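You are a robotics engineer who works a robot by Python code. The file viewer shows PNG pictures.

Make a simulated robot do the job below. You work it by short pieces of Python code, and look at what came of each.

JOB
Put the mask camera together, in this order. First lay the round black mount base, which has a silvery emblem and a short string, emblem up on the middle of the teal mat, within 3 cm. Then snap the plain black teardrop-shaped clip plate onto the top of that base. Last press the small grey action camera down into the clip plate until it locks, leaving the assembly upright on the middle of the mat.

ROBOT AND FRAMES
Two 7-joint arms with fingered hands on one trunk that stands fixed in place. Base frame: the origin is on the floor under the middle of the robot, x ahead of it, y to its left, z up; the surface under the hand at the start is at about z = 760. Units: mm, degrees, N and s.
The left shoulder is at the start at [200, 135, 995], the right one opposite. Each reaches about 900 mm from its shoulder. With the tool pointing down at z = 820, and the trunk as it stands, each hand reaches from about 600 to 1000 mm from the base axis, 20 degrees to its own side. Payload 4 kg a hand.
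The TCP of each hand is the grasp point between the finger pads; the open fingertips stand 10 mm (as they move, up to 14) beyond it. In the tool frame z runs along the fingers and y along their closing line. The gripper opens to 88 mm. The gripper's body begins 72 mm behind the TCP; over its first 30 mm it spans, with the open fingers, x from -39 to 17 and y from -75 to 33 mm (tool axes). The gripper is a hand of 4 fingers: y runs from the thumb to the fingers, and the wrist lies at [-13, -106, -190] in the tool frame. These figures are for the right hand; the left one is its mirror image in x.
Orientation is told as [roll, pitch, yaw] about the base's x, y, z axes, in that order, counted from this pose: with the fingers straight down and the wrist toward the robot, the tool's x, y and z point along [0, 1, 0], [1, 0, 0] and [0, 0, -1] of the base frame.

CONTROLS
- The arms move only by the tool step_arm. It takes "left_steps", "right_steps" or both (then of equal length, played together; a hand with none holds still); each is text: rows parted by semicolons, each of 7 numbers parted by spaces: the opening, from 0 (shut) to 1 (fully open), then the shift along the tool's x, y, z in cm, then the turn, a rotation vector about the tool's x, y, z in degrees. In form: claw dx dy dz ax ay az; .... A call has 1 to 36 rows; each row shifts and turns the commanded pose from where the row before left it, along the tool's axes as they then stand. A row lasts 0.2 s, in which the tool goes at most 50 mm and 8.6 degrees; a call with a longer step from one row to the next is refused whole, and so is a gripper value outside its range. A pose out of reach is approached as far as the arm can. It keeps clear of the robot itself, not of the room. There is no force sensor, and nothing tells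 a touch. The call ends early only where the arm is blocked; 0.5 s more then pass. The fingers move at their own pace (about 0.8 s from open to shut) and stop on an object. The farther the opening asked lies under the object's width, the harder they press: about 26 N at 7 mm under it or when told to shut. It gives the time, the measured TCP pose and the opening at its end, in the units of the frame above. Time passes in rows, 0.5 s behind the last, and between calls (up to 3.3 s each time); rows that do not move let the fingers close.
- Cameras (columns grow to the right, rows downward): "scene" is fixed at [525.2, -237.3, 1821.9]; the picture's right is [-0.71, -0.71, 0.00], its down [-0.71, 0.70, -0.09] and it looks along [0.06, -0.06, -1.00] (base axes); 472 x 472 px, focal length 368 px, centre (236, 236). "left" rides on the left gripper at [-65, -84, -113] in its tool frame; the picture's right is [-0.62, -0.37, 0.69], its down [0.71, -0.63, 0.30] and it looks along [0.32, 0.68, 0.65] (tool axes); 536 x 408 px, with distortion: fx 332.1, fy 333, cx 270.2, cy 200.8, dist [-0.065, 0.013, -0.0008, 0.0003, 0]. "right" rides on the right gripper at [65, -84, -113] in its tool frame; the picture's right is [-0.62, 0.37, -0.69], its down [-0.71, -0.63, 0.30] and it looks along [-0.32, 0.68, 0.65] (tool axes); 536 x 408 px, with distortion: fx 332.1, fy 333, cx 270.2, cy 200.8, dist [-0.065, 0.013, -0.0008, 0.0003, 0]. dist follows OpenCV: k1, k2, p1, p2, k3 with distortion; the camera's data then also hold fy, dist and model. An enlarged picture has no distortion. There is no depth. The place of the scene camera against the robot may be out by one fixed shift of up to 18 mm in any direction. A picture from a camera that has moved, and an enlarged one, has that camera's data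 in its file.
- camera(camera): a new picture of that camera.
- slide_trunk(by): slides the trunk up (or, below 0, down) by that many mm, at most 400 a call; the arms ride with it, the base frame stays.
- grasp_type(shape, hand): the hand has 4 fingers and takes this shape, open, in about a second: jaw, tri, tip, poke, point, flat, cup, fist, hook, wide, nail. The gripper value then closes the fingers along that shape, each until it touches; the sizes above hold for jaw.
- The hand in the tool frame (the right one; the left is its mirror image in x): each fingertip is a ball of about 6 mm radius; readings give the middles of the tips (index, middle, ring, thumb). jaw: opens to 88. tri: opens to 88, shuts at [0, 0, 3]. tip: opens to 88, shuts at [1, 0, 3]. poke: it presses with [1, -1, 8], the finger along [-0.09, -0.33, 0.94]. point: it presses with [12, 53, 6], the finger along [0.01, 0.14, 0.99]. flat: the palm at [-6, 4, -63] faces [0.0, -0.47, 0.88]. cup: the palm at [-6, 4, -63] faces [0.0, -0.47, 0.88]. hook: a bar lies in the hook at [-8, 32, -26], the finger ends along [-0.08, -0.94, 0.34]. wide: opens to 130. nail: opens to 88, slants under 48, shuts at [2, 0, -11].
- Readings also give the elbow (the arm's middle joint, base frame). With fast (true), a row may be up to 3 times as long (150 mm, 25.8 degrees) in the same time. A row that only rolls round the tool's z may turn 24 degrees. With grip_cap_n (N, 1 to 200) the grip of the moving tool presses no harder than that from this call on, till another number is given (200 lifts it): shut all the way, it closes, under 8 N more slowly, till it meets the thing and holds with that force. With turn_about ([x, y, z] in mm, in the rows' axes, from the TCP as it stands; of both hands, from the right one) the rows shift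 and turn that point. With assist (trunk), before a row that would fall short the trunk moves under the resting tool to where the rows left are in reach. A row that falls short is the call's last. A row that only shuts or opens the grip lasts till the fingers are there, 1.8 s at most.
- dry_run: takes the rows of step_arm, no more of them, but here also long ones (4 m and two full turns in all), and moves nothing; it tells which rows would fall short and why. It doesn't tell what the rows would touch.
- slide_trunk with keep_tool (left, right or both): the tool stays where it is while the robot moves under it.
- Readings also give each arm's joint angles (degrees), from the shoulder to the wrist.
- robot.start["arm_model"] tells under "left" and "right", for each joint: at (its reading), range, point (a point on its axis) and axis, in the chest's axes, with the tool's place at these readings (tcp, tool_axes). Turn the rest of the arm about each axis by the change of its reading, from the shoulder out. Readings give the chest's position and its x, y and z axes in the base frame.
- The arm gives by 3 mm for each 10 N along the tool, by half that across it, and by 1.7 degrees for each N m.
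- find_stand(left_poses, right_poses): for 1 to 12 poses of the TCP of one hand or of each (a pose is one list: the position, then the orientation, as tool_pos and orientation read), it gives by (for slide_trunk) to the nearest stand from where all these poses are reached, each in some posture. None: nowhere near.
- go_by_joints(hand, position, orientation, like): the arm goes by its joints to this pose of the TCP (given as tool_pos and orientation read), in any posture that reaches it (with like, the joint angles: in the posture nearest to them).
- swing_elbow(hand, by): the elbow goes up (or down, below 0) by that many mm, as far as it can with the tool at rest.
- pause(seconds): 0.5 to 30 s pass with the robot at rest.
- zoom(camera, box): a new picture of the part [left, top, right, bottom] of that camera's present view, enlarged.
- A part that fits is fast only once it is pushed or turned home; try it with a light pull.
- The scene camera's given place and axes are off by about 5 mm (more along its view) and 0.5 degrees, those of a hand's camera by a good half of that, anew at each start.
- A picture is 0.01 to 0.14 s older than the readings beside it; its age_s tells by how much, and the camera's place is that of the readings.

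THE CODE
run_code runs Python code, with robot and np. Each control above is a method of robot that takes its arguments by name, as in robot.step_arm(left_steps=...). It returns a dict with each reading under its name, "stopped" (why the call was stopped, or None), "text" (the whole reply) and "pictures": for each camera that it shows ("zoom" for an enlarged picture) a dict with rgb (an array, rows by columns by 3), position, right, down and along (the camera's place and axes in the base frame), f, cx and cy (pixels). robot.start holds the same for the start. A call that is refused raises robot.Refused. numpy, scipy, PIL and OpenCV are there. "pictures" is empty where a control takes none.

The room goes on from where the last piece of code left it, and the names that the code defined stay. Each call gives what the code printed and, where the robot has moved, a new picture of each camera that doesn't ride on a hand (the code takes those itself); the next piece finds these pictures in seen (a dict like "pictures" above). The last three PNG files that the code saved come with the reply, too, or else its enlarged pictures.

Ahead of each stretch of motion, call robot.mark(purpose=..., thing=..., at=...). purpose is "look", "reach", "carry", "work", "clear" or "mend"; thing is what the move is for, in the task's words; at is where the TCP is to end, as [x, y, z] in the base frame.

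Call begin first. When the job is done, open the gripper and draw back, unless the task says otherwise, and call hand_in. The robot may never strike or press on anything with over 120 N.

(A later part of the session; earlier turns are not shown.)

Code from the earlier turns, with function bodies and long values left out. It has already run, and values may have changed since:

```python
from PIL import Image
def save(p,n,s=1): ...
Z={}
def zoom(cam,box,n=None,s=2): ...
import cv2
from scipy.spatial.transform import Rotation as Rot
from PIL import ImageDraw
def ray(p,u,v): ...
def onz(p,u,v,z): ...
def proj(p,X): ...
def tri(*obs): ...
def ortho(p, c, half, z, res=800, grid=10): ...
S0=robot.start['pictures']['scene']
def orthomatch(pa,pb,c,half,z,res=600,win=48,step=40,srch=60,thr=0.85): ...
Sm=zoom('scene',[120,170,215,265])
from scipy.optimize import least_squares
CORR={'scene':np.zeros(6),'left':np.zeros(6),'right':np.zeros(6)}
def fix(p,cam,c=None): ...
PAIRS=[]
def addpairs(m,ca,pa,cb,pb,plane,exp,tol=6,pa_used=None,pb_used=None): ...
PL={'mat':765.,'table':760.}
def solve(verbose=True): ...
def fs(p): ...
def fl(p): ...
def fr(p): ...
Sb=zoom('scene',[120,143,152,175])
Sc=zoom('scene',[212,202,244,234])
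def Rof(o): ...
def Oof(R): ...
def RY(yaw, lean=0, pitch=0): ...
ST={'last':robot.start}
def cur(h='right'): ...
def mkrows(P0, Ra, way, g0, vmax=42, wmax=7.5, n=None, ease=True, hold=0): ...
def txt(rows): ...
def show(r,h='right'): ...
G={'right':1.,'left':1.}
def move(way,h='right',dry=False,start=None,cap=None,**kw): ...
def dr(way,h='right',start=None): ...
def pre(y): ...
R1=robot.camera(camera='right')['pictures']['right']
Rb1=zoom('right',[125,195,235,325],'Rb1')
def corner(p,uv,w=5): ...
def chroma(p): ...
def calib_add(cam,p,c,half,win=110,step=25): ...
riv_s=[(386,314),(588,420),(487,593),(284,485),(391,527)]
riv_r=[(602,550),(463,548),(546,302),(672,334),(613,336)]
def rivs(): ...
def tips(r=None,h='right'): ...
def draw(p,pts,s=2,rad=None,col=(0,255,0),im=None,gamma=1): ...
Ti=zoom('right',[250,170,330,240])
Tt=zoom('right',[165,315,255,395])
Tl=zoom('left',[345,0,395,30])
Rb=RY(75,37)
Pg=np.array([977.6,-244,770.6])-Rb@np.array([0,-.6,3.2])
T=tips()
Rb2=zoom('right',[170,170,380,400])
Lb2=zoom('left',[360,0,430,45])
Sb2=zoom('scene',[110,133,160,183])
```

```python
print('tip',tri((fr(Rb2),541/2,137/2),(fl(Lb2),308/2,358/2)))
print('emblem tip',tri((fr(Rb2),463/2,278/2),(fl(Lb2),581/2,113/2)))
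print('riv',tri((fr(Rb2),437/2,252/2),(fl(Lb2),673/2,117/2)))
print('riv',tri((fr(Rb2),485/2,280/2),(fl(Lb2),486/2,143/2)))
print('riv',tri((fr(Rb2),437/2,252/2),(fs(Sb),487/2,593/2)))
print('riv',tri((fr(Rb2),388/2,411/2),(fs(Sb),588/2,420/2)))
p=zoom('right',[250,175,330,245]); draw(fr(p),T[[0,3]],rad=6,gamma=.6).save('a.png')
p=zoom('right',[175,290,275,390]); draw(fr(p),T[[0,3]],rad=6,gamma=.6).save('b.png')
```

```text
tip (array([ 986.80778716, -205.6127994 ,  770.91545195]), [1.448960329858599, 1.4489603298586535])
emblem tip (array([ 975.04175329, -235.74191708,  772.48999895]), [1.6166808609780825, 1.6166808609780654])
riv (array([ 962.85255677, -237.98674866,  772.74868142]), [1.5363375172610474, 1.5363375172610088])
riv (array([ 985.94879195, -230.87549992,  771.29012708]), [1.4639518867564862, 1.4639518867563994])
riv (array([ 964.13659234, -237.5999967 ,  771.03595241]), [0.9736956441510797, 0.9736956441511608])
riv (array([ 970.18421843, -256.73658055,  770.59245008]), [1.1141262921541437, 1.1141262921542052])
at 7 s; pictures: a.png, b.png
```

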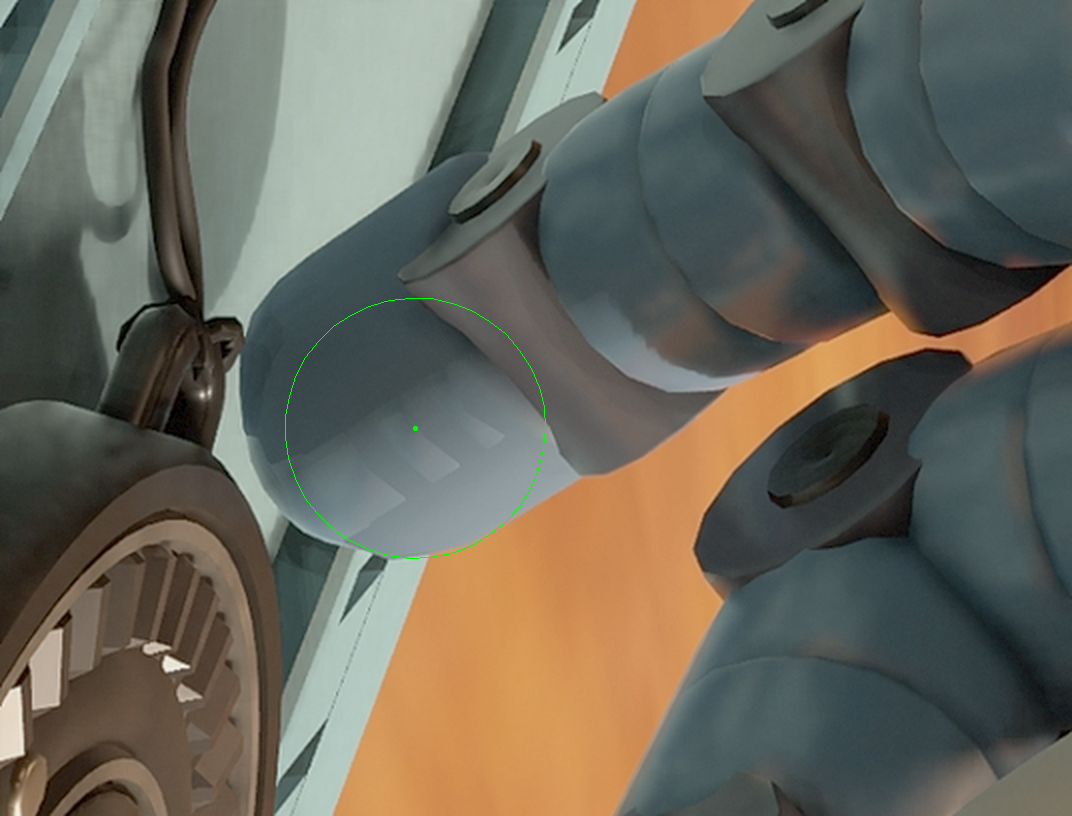

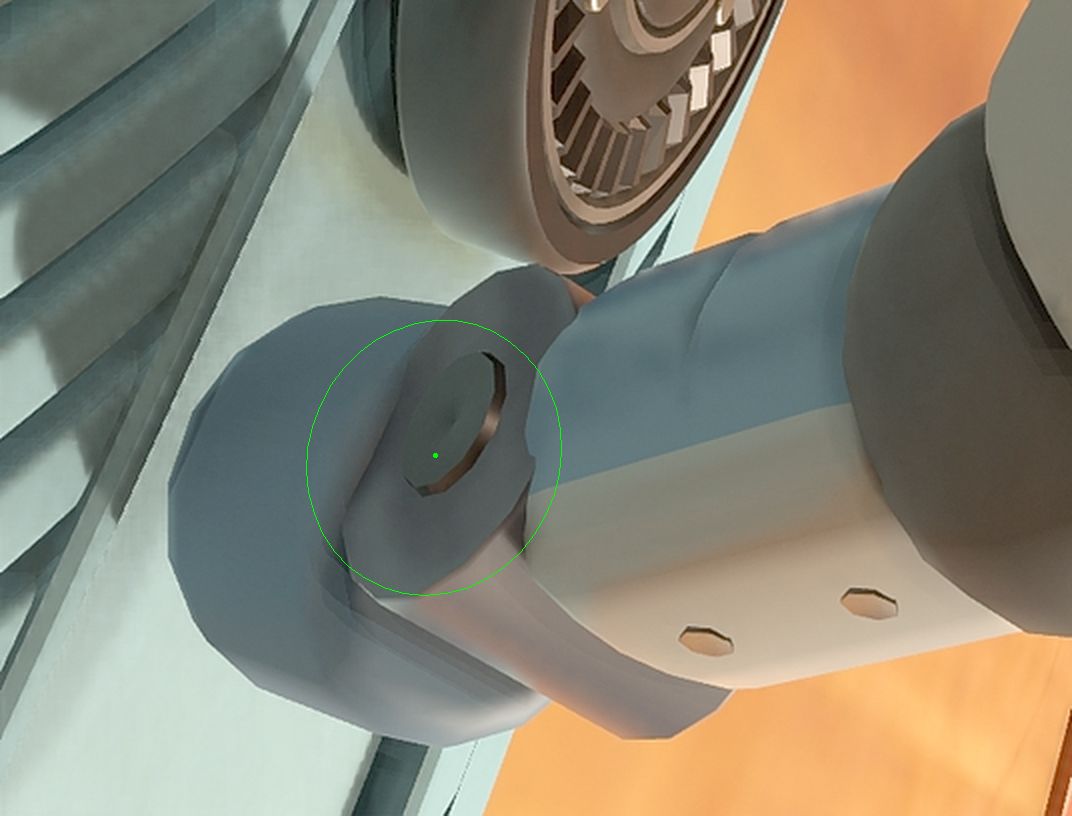

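```python
P,R=cur()
r=move([(P+[0,-.8,-3.0],R,.72)],n=2,ease=False)
r=robot.step_arm(right_steps='0.3 0 0 0 0 0 0; 0.3 0 0 0 0 0 0',grip_cap_n=14); ST['last']=r; G['right']=.3; show(r)
T=tips(); print(T.round(1))
Rb3=zoom('right',[170,170,380,400]); draw(fr(Rb3),T[[0,3]],rad=6,gamma=.7).save('a.png')
Lb3=zoom('left',[360,0,430,45]); draw(fl(Lb3),T[[0,3]],rad=6,gamma=.7).save('b.png')
```

```text
2 rows
t 7.7 stop None pos [976.8, -244.0, 769.9] ori [-36.9, 0.1, 74.7] w 62.8 
 tips [[-0.4, 37.1, 3.0], [-6.6, -2.6, -38.6], [-20.8, -5.8, -47.0], [-0.1, -38.7, 1.9]] 
 q [19.0, 81.0, 12.8, 31.5, 41.2, 44.3, -132.1] elbow [545.3, -242.7, 1014.0] chest [201.9, -0.6, 993.9]
t 8.6 stop None pos [976.8, -244.0, 770.3] ori [-36.9, 0.0, 74.7] w 47.2 
 tips [[0.0, 28.2, 2.6], [-6.8, -2.8, -41.7], [-20.7, -6.5, -48.8], [-0.5, -31.0, 3.3]] 
 q [19.0, 80.9, 12.8, 31.5, 41.2, 44.3, -132.1] elbow [545.3, -242.7, 1014.0] chest [201.8, -0.6, 993.9]
[[ 985.7 -217.2  768.2]
 [ 957.2 -241.5  807.7]
 [ 962.8 -246.9  821.8]
 [ 970.9 -274.5  768. ]]
at 9 s; pictures: scene, a.png, b.png
```

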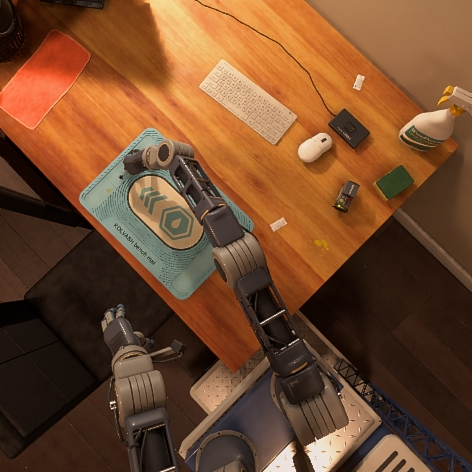

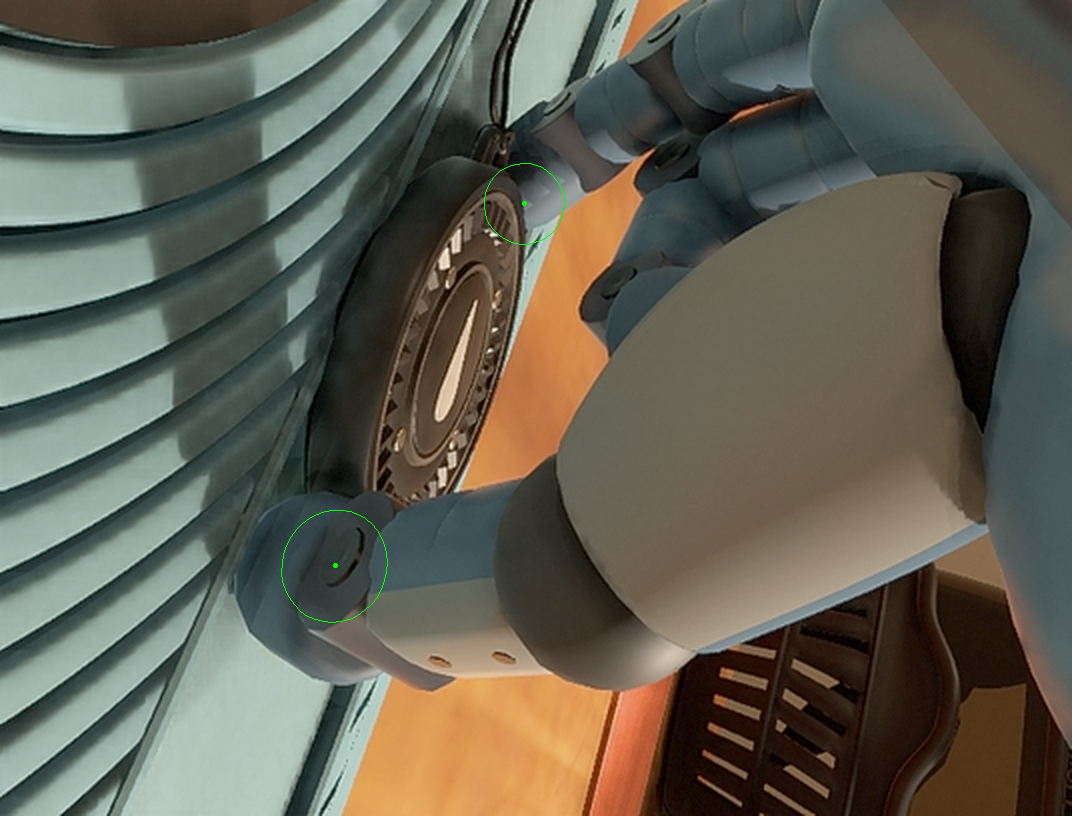

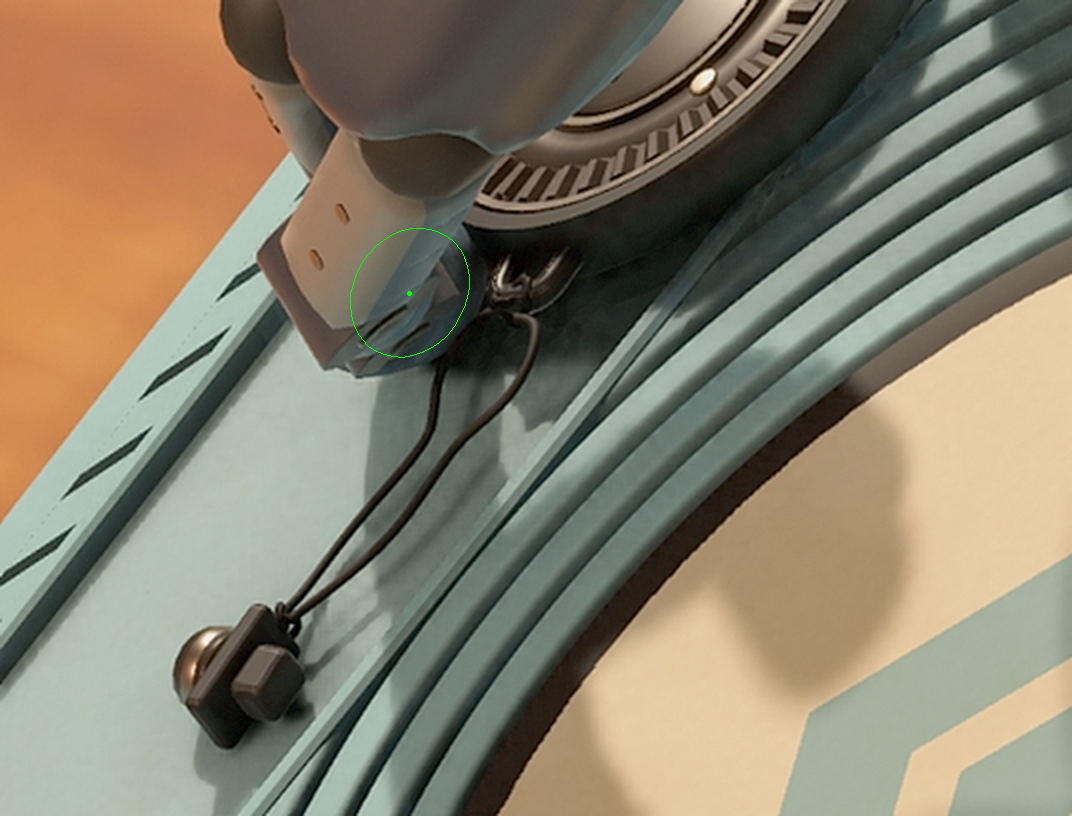

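```python
Mc=np.mean([onz(fs(Z['mat']),u/2,v/2,PL['mat']) for u,v in [(370,45),(880,525),(530,890),(28,395)]],0); print(Mc)
robot.mark(purpose='carry',thing='round black mount base',at=[797,-198,773])
P,R=cur()
Rp=RY(40,40)
r=move([(P+[-3,0,14],R,.3),(P+[-35,8,34],RY(70,37.5),.3),(np.array([812,-200,800]),RY(43,40),.3),(np.array([797,-198,788]),Rp,.3)],vmax=26,wmax=6)
R4=robot.camera(camera='right')['pictures']['right']; save(R4,'r.png',2)
Lb4=zoom('left',[450,30,536,110],'Lb4')
Rb4=zoom('right',[170,170,380,400],'Rb4')
```

```text
[ 800.18018739 -197.67069678  766.77625701]
10 rows
t 11.7 stop None pos [796.0, -196.4, 787.1] ori [-39.8, 0.1, 40.4] w 44.5 
 tips [[1.4, 27.9, 3.1], [-6.4, -1.7, -48.3], [-20.8, -3.1, -54.8], [-1.1, -31.5, 2.4]] 
 q [48.8, 67.7, 60.3, 111.2, 33.7, -42.0, -132.4] elbow [445.8, -367.1, 1115.6] chest [201.8, -1.1, 995.7]
at 12 s; pictures: scene, r.png, Lb4.png, Rb4.png
```

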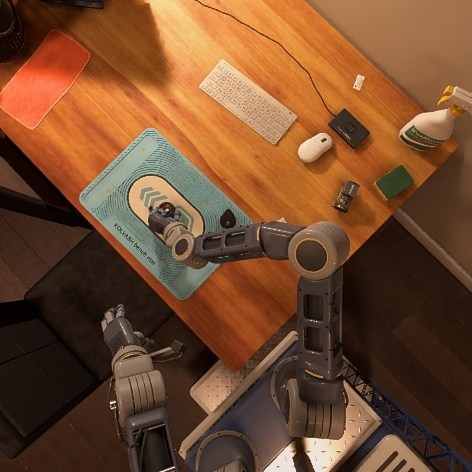

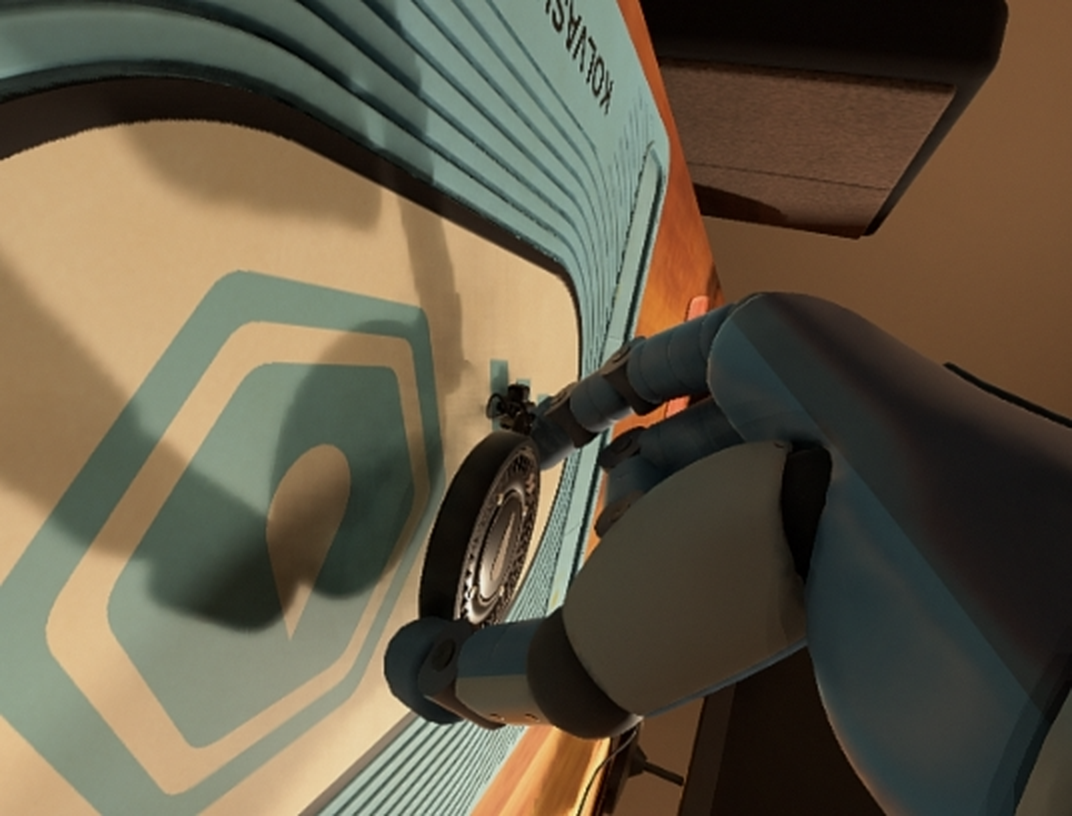

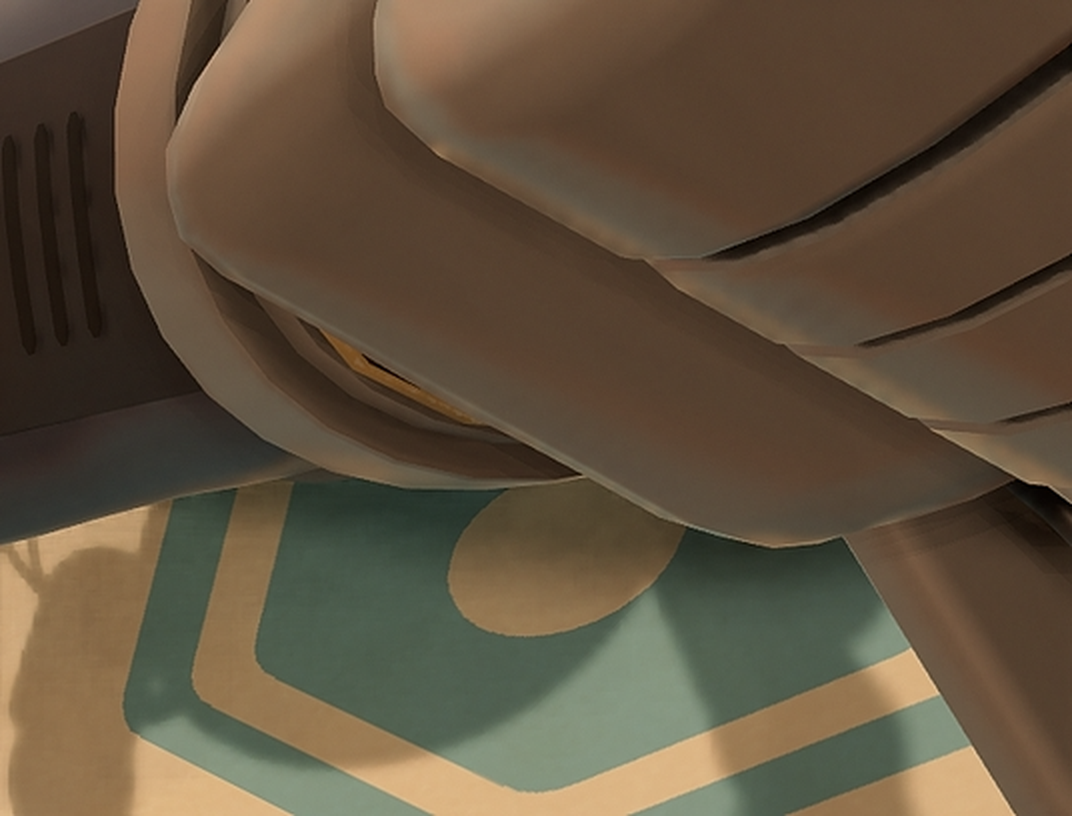

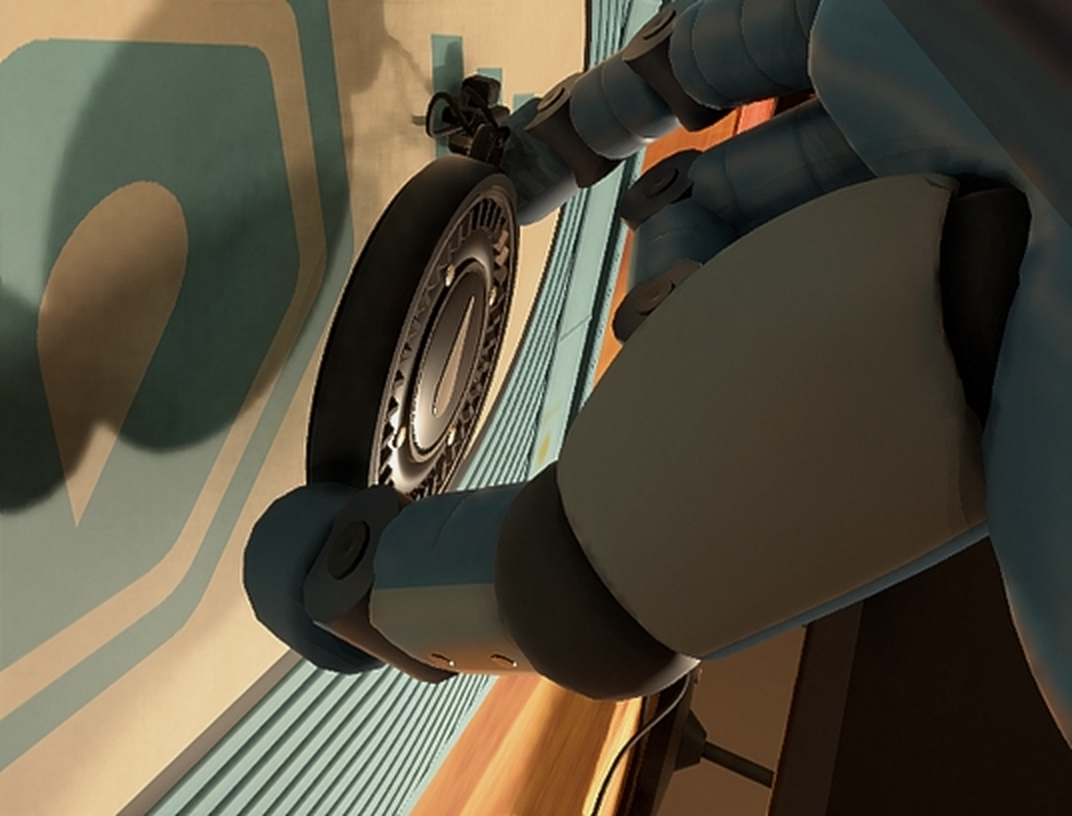

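```python
n=calib_add('right',R4,(765,-195),50,win=80,step=15)
P,R=cur()
r=move([(np.array([799.5,-195.8,773.3]),Rp,.3)],vmax=7,n=3)
robot.mark(purpose='clear',thing='round black mount base',at=[799,-196,773])
r=robot.step_arm(right_steps='0.72 0 0 0 0 0 0'); ST['last']=r; G['right']=.72; show(r)
R5=robot.camera(camera='right')['pictures']['right']; save(R5,'r.png',2)
```

```text
61 [-3.61  3.75] [0.47 0.88]
3 rows
t 12.7 stop None pos [800.2, -197.0, 773.7] ori [-40.1, 0.0, 39.9] w 44.3 
 tips [[1.4, 27.9, 3.1], [-6.4, -1.7, -48.3], [-20.8, -3.1, -54.8], [-1.1, -31.5, 2.4]] 
 q [47.8, 69.5, 59.3, 110.1, 31.5, -43.0, -131.3] elbow [453.5, -368.4, 1105.3] chest [201.8, -1.1, 995.8]
t 14.4 stop None pos [800.1, -197.3, 773.4] ori [-40.1, 0.1, 39.9] w 61.0 
 tips [[-0.3, 37.5, 2.1], [-7.3, -2.6, -39.7], [-21.1, -5.6, -47.2], [-0.2, -37.9, 2.2]] 
 q [47.8, 69.5, 59.2, 110.1, 31.5, -43.0, -131.4] elbow [453.5, -368.4, 1105.3] chest [201.8, -1.1, 995.7]
at 14 s; pictures: scene, r.png
```

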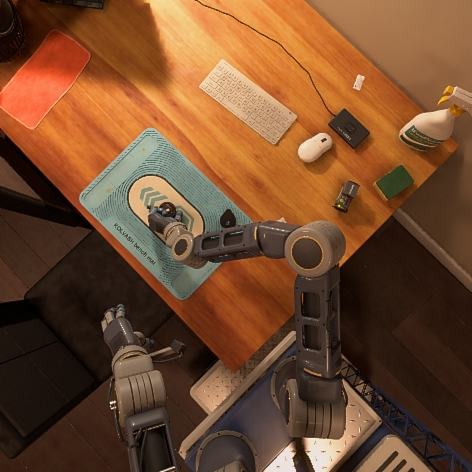

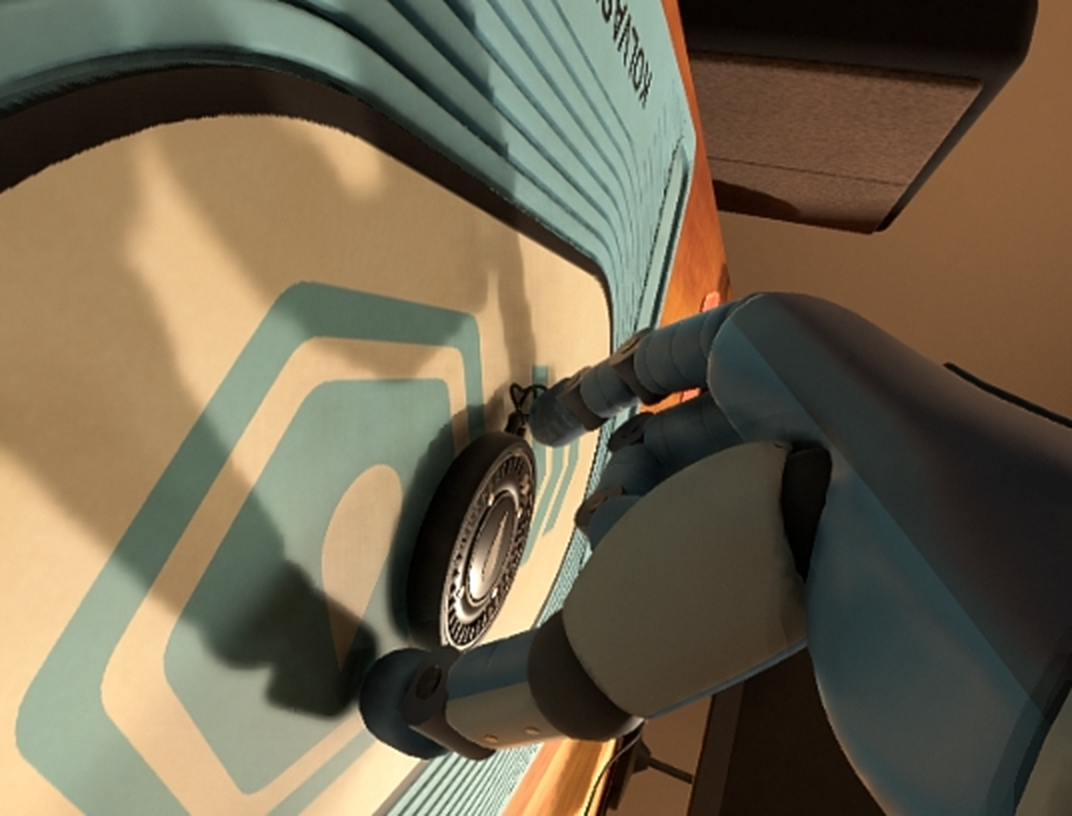

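```python
try: n=calib_add('right',R5,(765,-195),50,win=80,step=15)
except Exception as e: print(e)
P,R=cur()
Cc=np.array([652,-310,769.]); hd=-47.5
way=[(P+[-3,0,22],RY(39,37),.8),(np.array([745,-250,835]),RY(5,18),.9),(np.array([656,-314,812]),RY(hd),.9)]
move(way,dry=True)
```

```text
5 [-5.86  4.21] [0.05 0.3 ]
16 rows: every row is in reach
right fingertips at the last pose, as now bent (base frame): [[679.0, -341.0, 808.0], [647.0, -316.0, 851.0], [635.0, -324.0, 858.0], [629.0, -286.0, 809.0]]
at 14 s; pictures: scene
```

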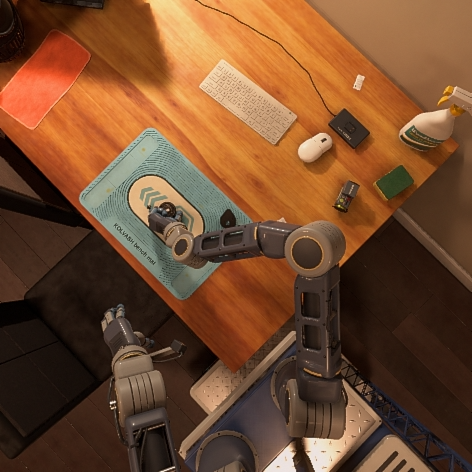

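```python
robot.mark(purpose='reach',thing='teardrop-shaped clip plate',at=[656,-314,774])
r=move(way)
r=robot.grasp_type(shape='tri',hand='right'); ST['last']=r; G['right']=1.; show(r)
R6=robot.camera(camera='right')['pictures']['right']; save(R6,'r.png',2)
Sb6=zoom('scene',[145,188,190,233],'Sb6')
L6=robot.camera(camera='left')['pictures']['left']; save(L6,'l.png',1.5)
```

```text
16 rows
t 18.1 stop None pos [653.7, -315.0, 812.2] ori [0.1, -0.1, -47.7] w 76.0 
 tips [[-0.1, 45.3, 3.5], [-7.3, -2.6, -39.7], [-21.1, -5.6, -47.2], [0.0, -47.0, 2.7]] 
 q [68.3, 61.4, 70.5, 123.8, 65.2, -68.1, -67.4] elbow [353.1, -421.4, 1155.8] chest [202.1, -1.1, 994.0]
t 19.1 stop None pos [654.1, -314.7, 812.4] ori [0.0, -0.1, -47.6] w 79.8 
 tips [[7.0, 46.1, 3.6], [-7.7, 44.9, 4.2], [-21.1, -5.6, -47.2], [0.2, -50.2, 1.4]] 
 q [68.3, 61.4, 70.5, 123.7, 65.4, -68.0, -67.6] elbow [354.7, -420.4, 1158.0] chest [202.1, -1.1, 994.0]
at 20 s; pictures: scene, r.png, Sb6.png, l.png
```

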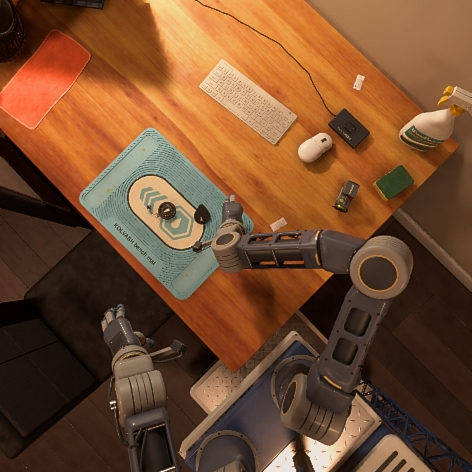

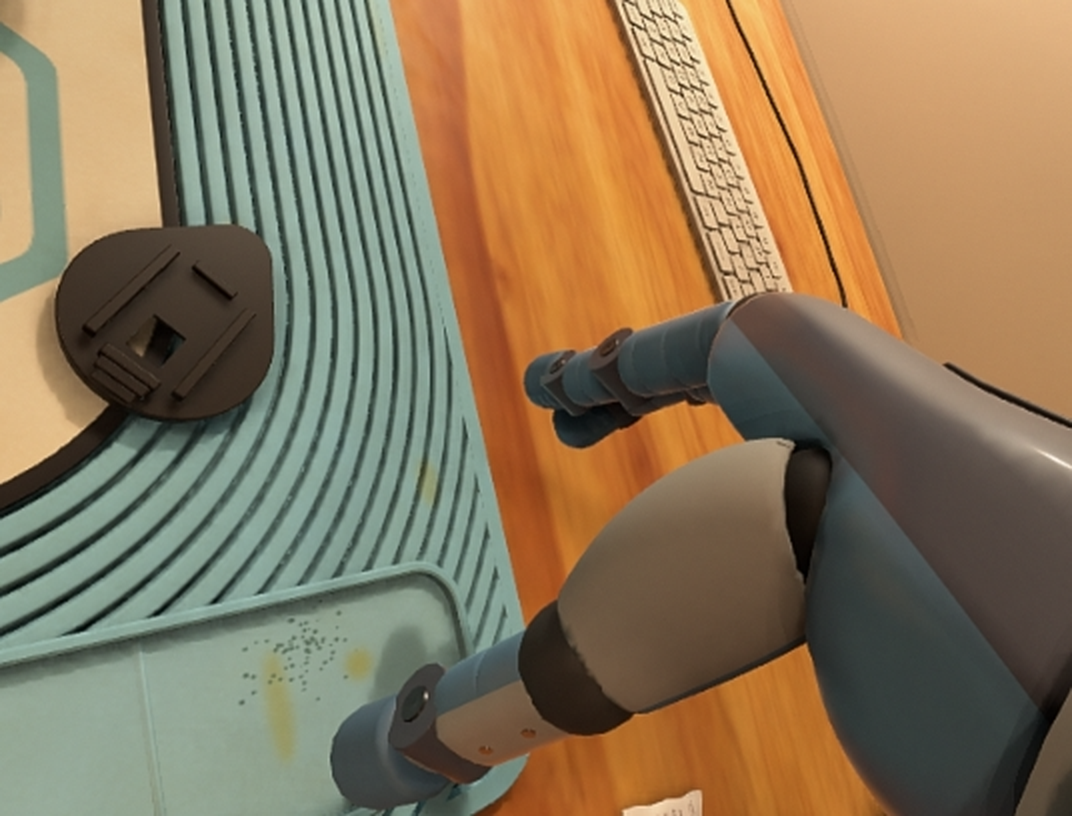

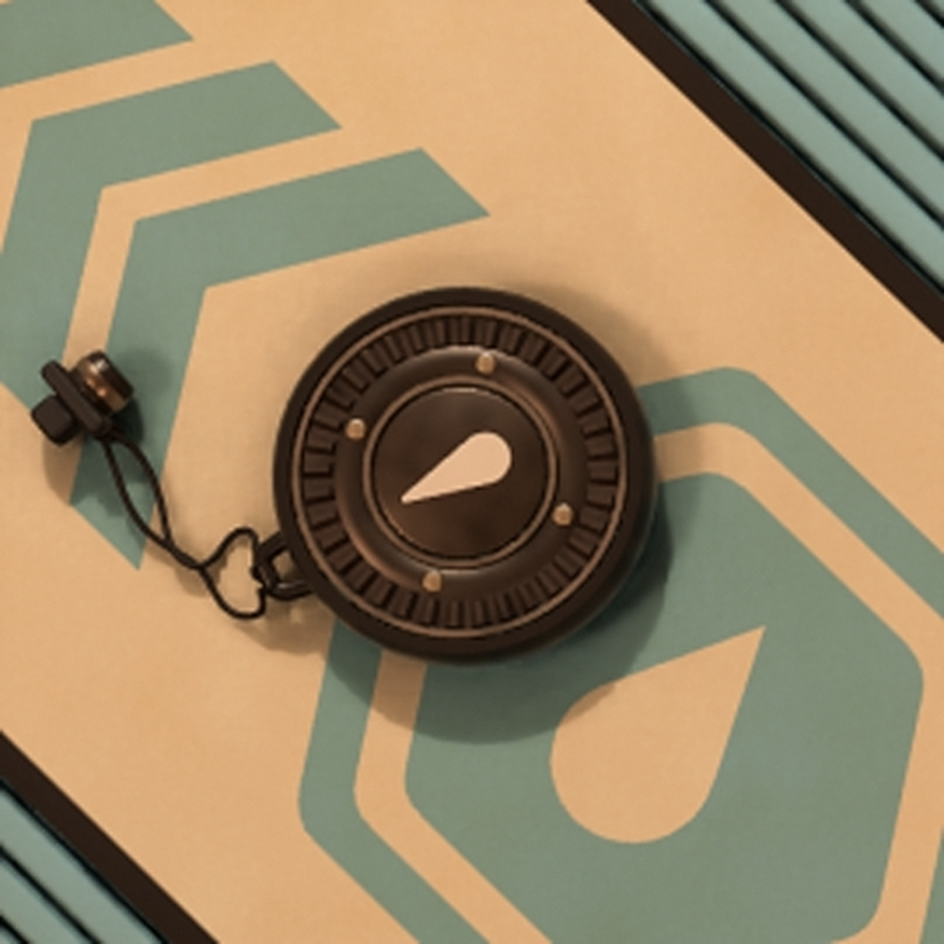

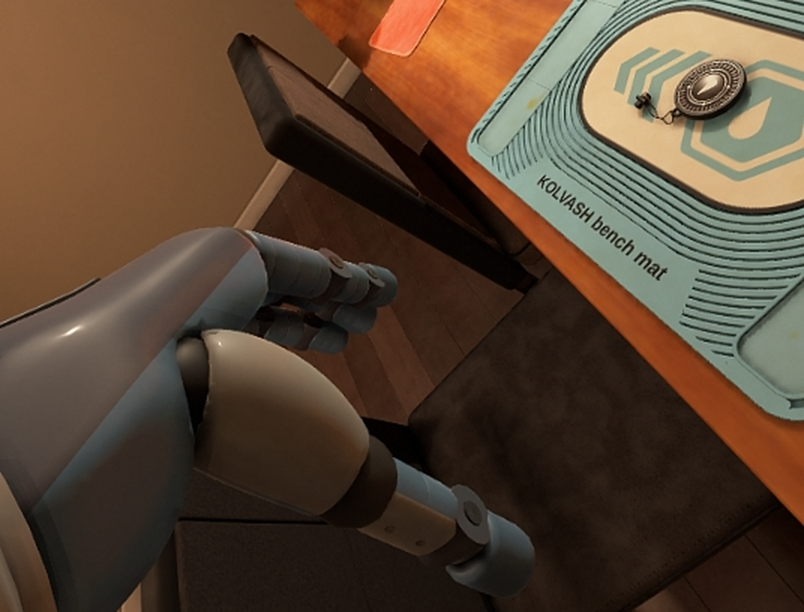

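```python
Sc6=zoom('scene',[184,196,220,232],'Sc6')
Rc6=zoom('right',[15,100,150,220],'Rc6')
import time
S6=robot.camera(camera='scene')['pictures']['scene']
d=np.abs(S6['rgb'].astype(int)-S0['rgb'].astype(int)).max(2); Image.fromarray(np.clip(d*3,0,255).astype(np.uint8)).resize((944,944)).save('d.png')
```

```text
at 23 s; pictures: Sc6.png, Rc6.png, d.png
```

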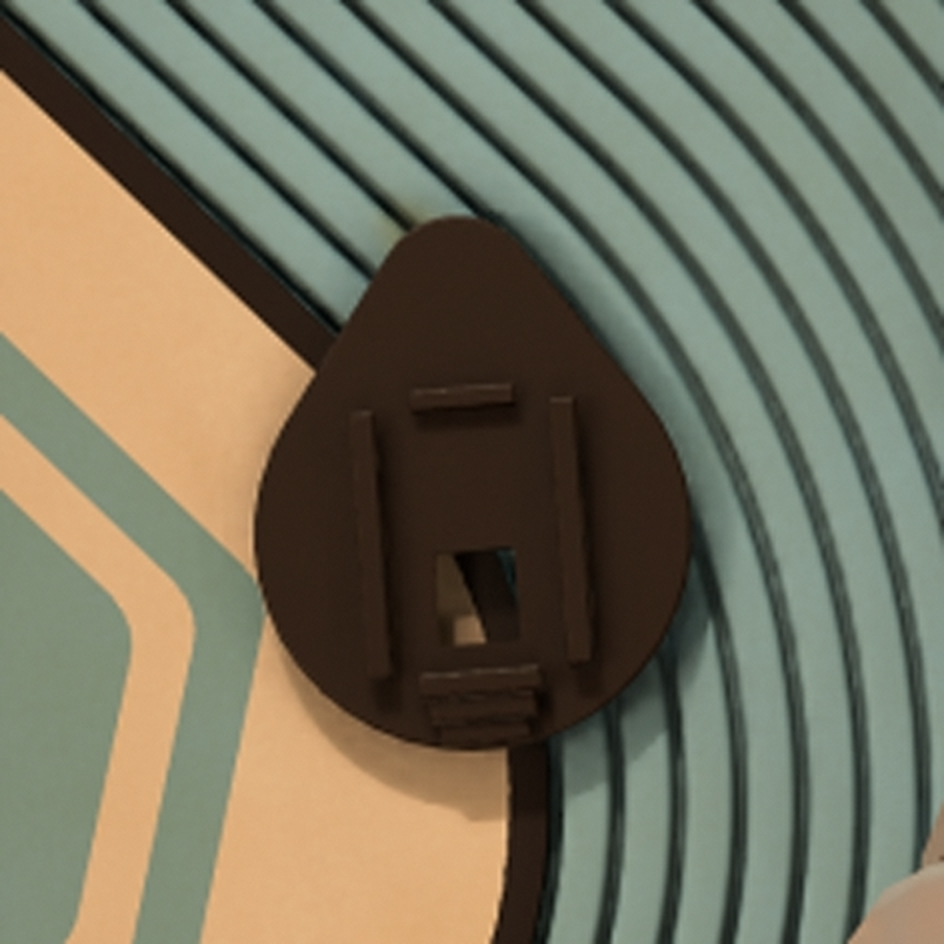

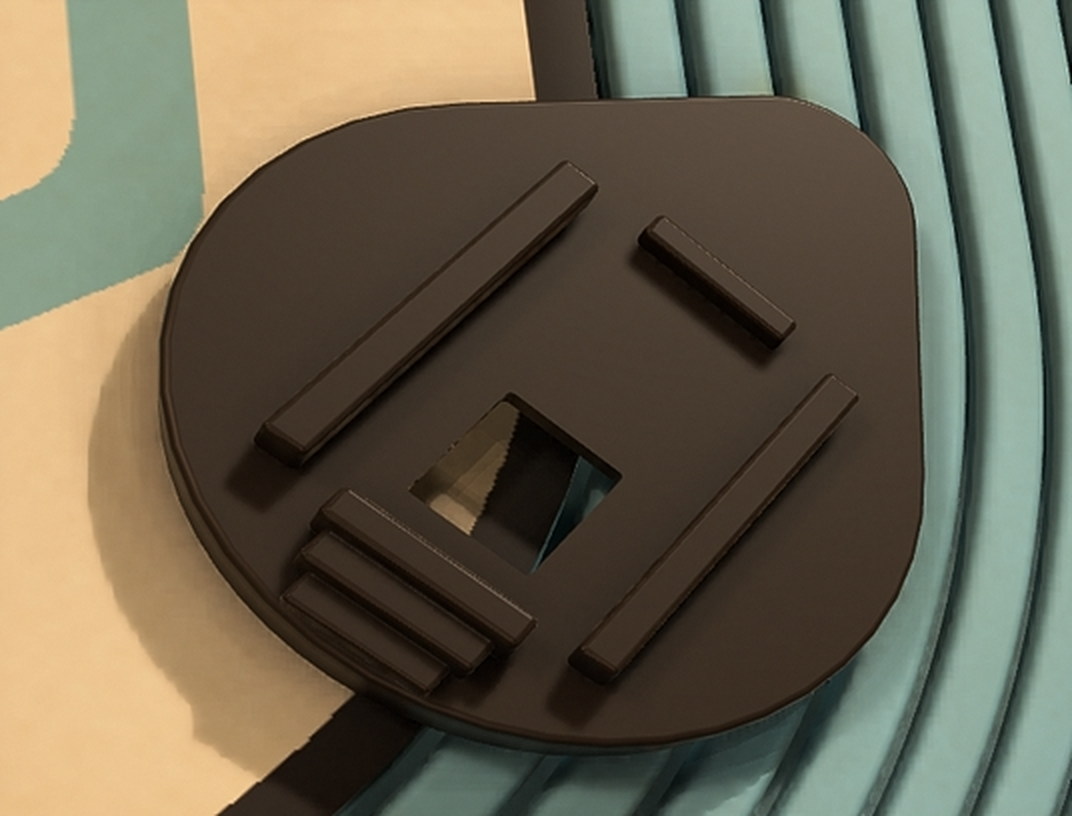

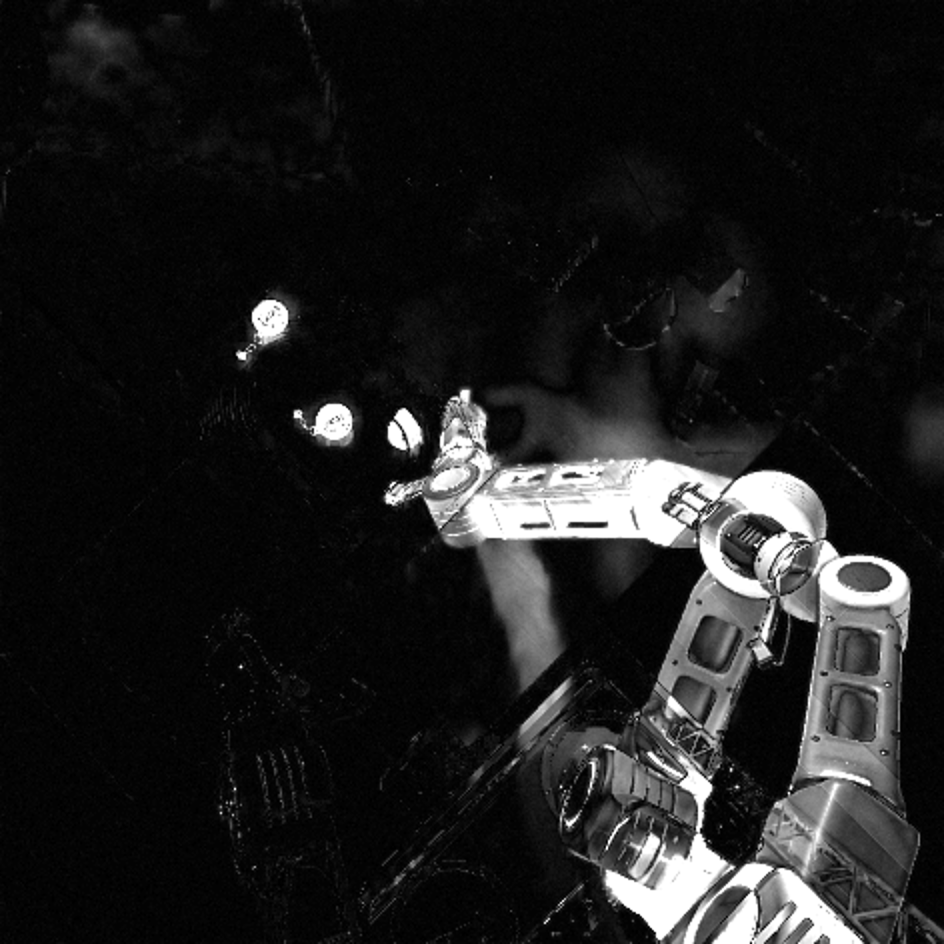

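```python
Rh6=zoom('right',[0,0,110,160])
print(calib_add('right',Rh6,(750,-235),45,win=80,step=12))
Rt6=zoom('right',[100,290,210,390])
pa,pb=fs(Sc),fr(Rt6)
ortho(pa,(625,-295),25,762.5,600,5).save('a.png'); ortho(pb,(625,-295),25,762.5,600,5).save('b.png')
def skey(c,p): return (c,tuple(np.round(p['position'],1)))
STN={}
def fix2(p,cam,c=None,st=None):
    q=fix(p,cam,c); s=(st if st is not None else STN).get(skey(cam,p))
    if s is not None:
        Rr=Rot.from_rotvec(np.radians(s[3:])).as_matrix(); piv=p['position']+140*p['along']
        q['position']=piv+Rr@(q['position']-piv)+s[:3]
        for k in('right','down','along'): q[k]=Rr@q[k]
    return q
def onzv(p,uv,z):
    uv=np.array(uv,float)
    if p.get('dist') is not None:
        K=np.array([[p['f'],0,p['cx']],[0,p.get('fy',p['f']),p['cy']],[0,0,1]]); xy=cv2.undistortPoints(uv[:,None],K,np.array(p['dist']))[:,0]
    else: xy=(uv-[p['cx'],p['cy']])/p['f']
    d=p['along']+xy[:,:1]*p['right']+xy[:,1:]*p['down']; return p['position']+d*((z-p['position'][2])/d[:,2:])
FREE=[]
for a,b in zip(riv_s,riv_r): FREE.append([('scene',Sb,a[0]/2,a[1]/2),('right',Rb1,b[0]/2,b[1]/2)])
FREE[1].append(('right',Rb2,388/2,411/2));FREE[2]+=[('right',Rb2,437/2,252/2),('left',Lb2,673/2,117/2)];FREE[3]+=[('right',Rb2,485/2,280/2),('left',Lb2,486/2,143/2)];FREE[4]+=[('right',Rb2,463/2,278/2),('left',Lb2,581/2,113/2)]
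for a,b in [((437,553),(510,391)),((517,547),(623,476)),((441,646),(408,487))]: FREE.append([('scene',Sc6,a[0]/2,a[1]/2),('right',Rc6,b[0]/2,b[1]/2)])
def solve2():
    grp={}
    for ca,pa,ua,cb,pb,ub,pl in PAIRS: grp.setdefault((id(pa),id(pb),pl),[ca,pa,[],cb,pb,[],pl]); g=grp[(id(pa),id(pb),pl)]; g[2].append(ua); g[5].append(ub)
    keys=sorted({skey(g[3],g[4]) for g in grp.values()}|{skey(o[0],o[1]) for f in FREE for o in f if o[0]!='scene'})
    def res(x):
        C={'scene':x[:6],'left':x[6:12],'right':x[12:18]}; pl={'mat':x[18],'table':x[19]}; st={k:x[20+6*i:26+6*i] for i,k in enumerate(keys)}
        r=[]; cache={}
        def F(p,c):
            if id(p) not in cache: cache[id(p)]=fix2(p,c,C[c],st)
            return cache[id(p)]
        for ca,pa,ua,cb,pb,ub,plane in grp.values():
            r+=list((onzv(F(pa,ca),ua,pl[plane])-onzv(F(pb,cb),ub,pl[plane]))[:,:2].ravel()/0.4)
        for f in FREE:
            X,_=tri(*[(F(p,c),u,v) for c,p,u,v in f])
            for c,p,u,v in f:
                o,d=ray(F(p,c),u,v); r+=list(np.cross(X-o,d)/.25)
        r+=list(x[:3]/11)+list(x[3:6]/.4)+list(x[6:9]/2)+list(x[9:12]/.25)+list(x[12:15]/2)+list(x[15:18]/.25)+[(x[19]-760)/4]
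        for k in keys: r+=list(st[k][:3]/.8)+list(st[k][3:]/.15)
        return np.array(r)
    x0=np.r_[CORR['scene'],CORR['left'],CORR['right'],PL['mat'],PL['table'],np.concatenate([STN.get(k,np.zeros(6)) for k in keys])]
    s=least_squares(res,x0,loss='soft_l1',f_scale=2); x=s.x
    CORR.update(scene=x[:6],left=x[6:12],right=x[12:18]); PL.update(mat=x[18],table=x[19])
    for i,k in enumerate(keys): STN[k]=x[20+6*i:26+6*i]; print(k[0],np.array(k[1]),STN[k].round(2))
    sd=np.sqrt(np.diag(np.linalg.inv(s.jac.T@s.jac)))
    print({k:v.round(2) for k,v in CORR.items()},PL,'rms',np.sqrt(np.mean(s.fun**2)),'sd',sd[:20].round(2))
solve2()
def fl(p): return fix2(p,'left')
def fr(p): return fix2(p,'right')
for f in FREE: print(*[np.round(v,2) for v in tri(*[(fix2(p,c),u,v) for c,p,u,v in f])])
```

```text
none
None
left [ 516.9  -51.7 1141.5] [ 0.02 -0.27  0.07 -0.04 -0.    0.03]
left [ 516.9  -51.5 1141.7] [ 0.   -0.04  0.   -0.01 -0.01 -0.02]
right [ 267.5 -355.2 1088.2] [-0.06 -0.1   0.02 -0.03 -0.07 -0.02]
right [ 644.9 -208.8  925.4] [-0.21 -0.13 -0.03 -0.01  0.01 -0.  ]
right [ 650.8 -157.5  833.4] [-0.37  0.07 -0.08 -0.02  0.06  0.01]
right [ 653.6 -156.6  818.1] [ 0.73 -0.07  0.36  0.02  0.03  0.  ]
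right [ 822.  -281.5  864.4] [-0.26  0.71 -1.03 -0.07  0.08 -0.14]
right [ 838.  -291.4  824.4] [ 0.14 -0.14  0.57 -0.   -0.   -0.  ]
{'scene': array([-11.62,  -2.85,  -8.85,   0.03,  -0.28,  -0.35]), 'left': array([ 0.82, -1.77, -0.83,  0.12,  0.1 , -0.11]), 'right': array([ 2.5 , -1.12,  4.81, -0.13, -0.29,  0.03])} {'mat': np.float64(764.5266181298167), 'table': np.float64(758.8835916319473)} rms 0.47194864195382863 sd [5.05 5.37 2.4  0.29 0.26 0.12 1.46 1.27 1.6  0.15 0.16 0.17 1.28 1.02
 1.18 0.13 0.14 0.15 1.44 1.64]
[ 994.99 -248.52  769.81] [0.07 0.07]
[ 972.2  -255.43  771.11] [0.15 0.09 0.1 ]
[ 966.2  -236.23  771.48] [0.06 0.14 0.06 0.09]
[ 989.22 -229.18  770.06] [0.11 0.05 0.04 0.12]
[ 978.1  -234.02  771.33] [0.07 0.04 0.1  0.13]
[ 718.22 -259.75  769.42] [0.03 0.03]
[ 712.52 -266.55  769.28] [0.06 0.06]
[ 710.19 -252.88  770.37] [0.06 0.06]
at 25 s; pictures: a.png, b.png
```

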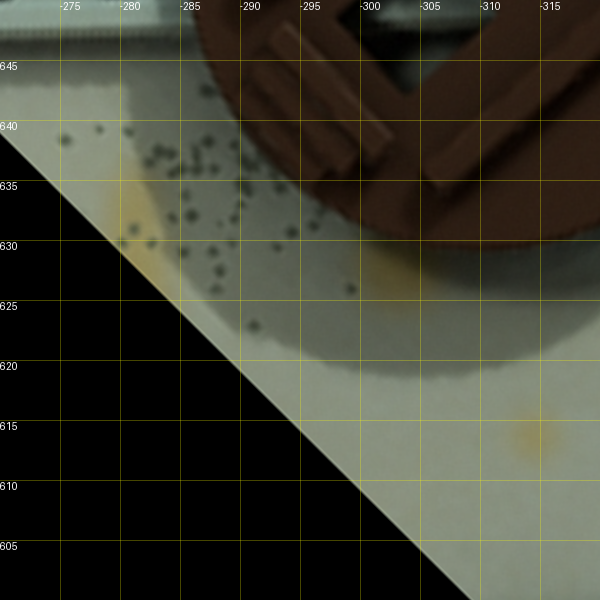

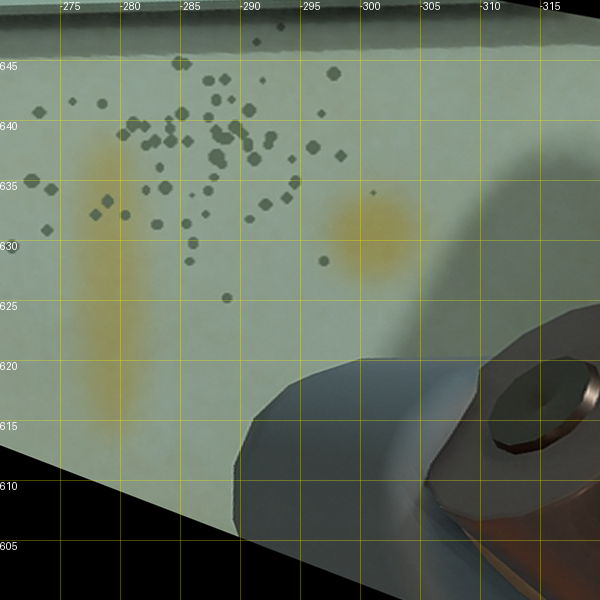

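```python
def o2w(c,half,res,z,j,i): s=2*half/res; return np.array([c[0]+half-i*s,c[1]+half-j*s,z])
for a,b,c in [((254.5,326.5),(227.5,298.5),(199,399)),((351.5,289.5),(324.5,261.5),(273,453)),((65.5,140.5),(39.5,112.5),(95,233))]:
    ua=proj(pa,o2w((625,-295),25,600,762.5,*a))[0]; ub=proj(pb,o2w((625,-295),25,600,762.5,*b))[0]
    FREE.append([('scene',Sc,*ua),('right',Rt6,*ub),('right',Z['clipR'],c[0]/2,c[1]/2)])
solve2()
for f in FREE[5:]: print(*[np.round(v,2) for v in tri(*[(fix2(p,c),u,v) for c,p,u,v in f])])
def gam(im,g=.6): return Image.fromarray(np.clip((np.array(im)/255.)**g*255,0,255).astype(np.uint8))
zt=PL['mat']+4.7
gam(ortho(fs(Sc6),(720,-265),40,zt,800,10)).save('a.png'); gam(ortho(fr(Rc6),(720,-265),40,zt,800,10)).save('b.png')
```

```text
left [ 516.9  -51.7 1141.5] [ 0.   -0.25  0.11 -0.04 -0.    0.02]
left [ 516.9  -51.5 1141.7] [-0.   -0.06  0.01 -0.01 -0.01 -0.02]
right [ 267.5 -355.2 1088.2] [ 0.15 -0.15 -0.04 -0.04 -0.11 -0.01]
right [ 644.9 -208.8  925.4] [-0.3  -0.06 -0.18 -0.    0.03  0.02]
right [ 650.8 -157.5  833.4] [-0.41  0.15 -0.07 -0.01  0.06 -0.  ]
right [ 653.6 -156.6  818.1] [ 0.74  0.01  0.34  0.02  0.03 -0.  ]
right [ 822.  -281.5  864.4] [-0.37  0.59 -0.91 -0.07  0.08 -0.16]
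right [ 838.  -291.4  824.4] [ 0.18 -0.25  0.62 -0.   -0.01 -0.  ]
{'scene': array([-10.75,  -3.94, -10.  ,  -0.03,  -0.31,  -0.3 ]), 'left': array([ 0.67, -1.69, -1.13,  0.14,  0.1 , -0.09]), 'right': array([ 2.35, -0.94,  4.79, -0.15, -0.27, -0.  ])} {'mat': np.float64(764.4877043277601), 'table': np.float64(760.1475497945265)} rms 1.1913629862619337 sd [4.86 5.37 2.23 0.29 0.25 0.11 1.45 1.24 1.55 0.15 0.16 0.16 1.26 0.7
 1.11 0.13 0.14 0.15 1.41 1.59]
[ 718.34 -259.96  767.97] [0.07 0.07]
[ 712.6  -266.79  767.87] [0.09 0.09]
[ 710.31 -253.08  768.79] [0.02 0.02]
[ 624.07 -290.83  761.46] [0.08 0.23 0.17]
[ 627.2 -298.9  761.5] [0.11 0.25 0.17]
[ 638.74 -274.32  755.07] [1.75 2.79 4.18]
at 25 s; pictures: a.png, b.png
```

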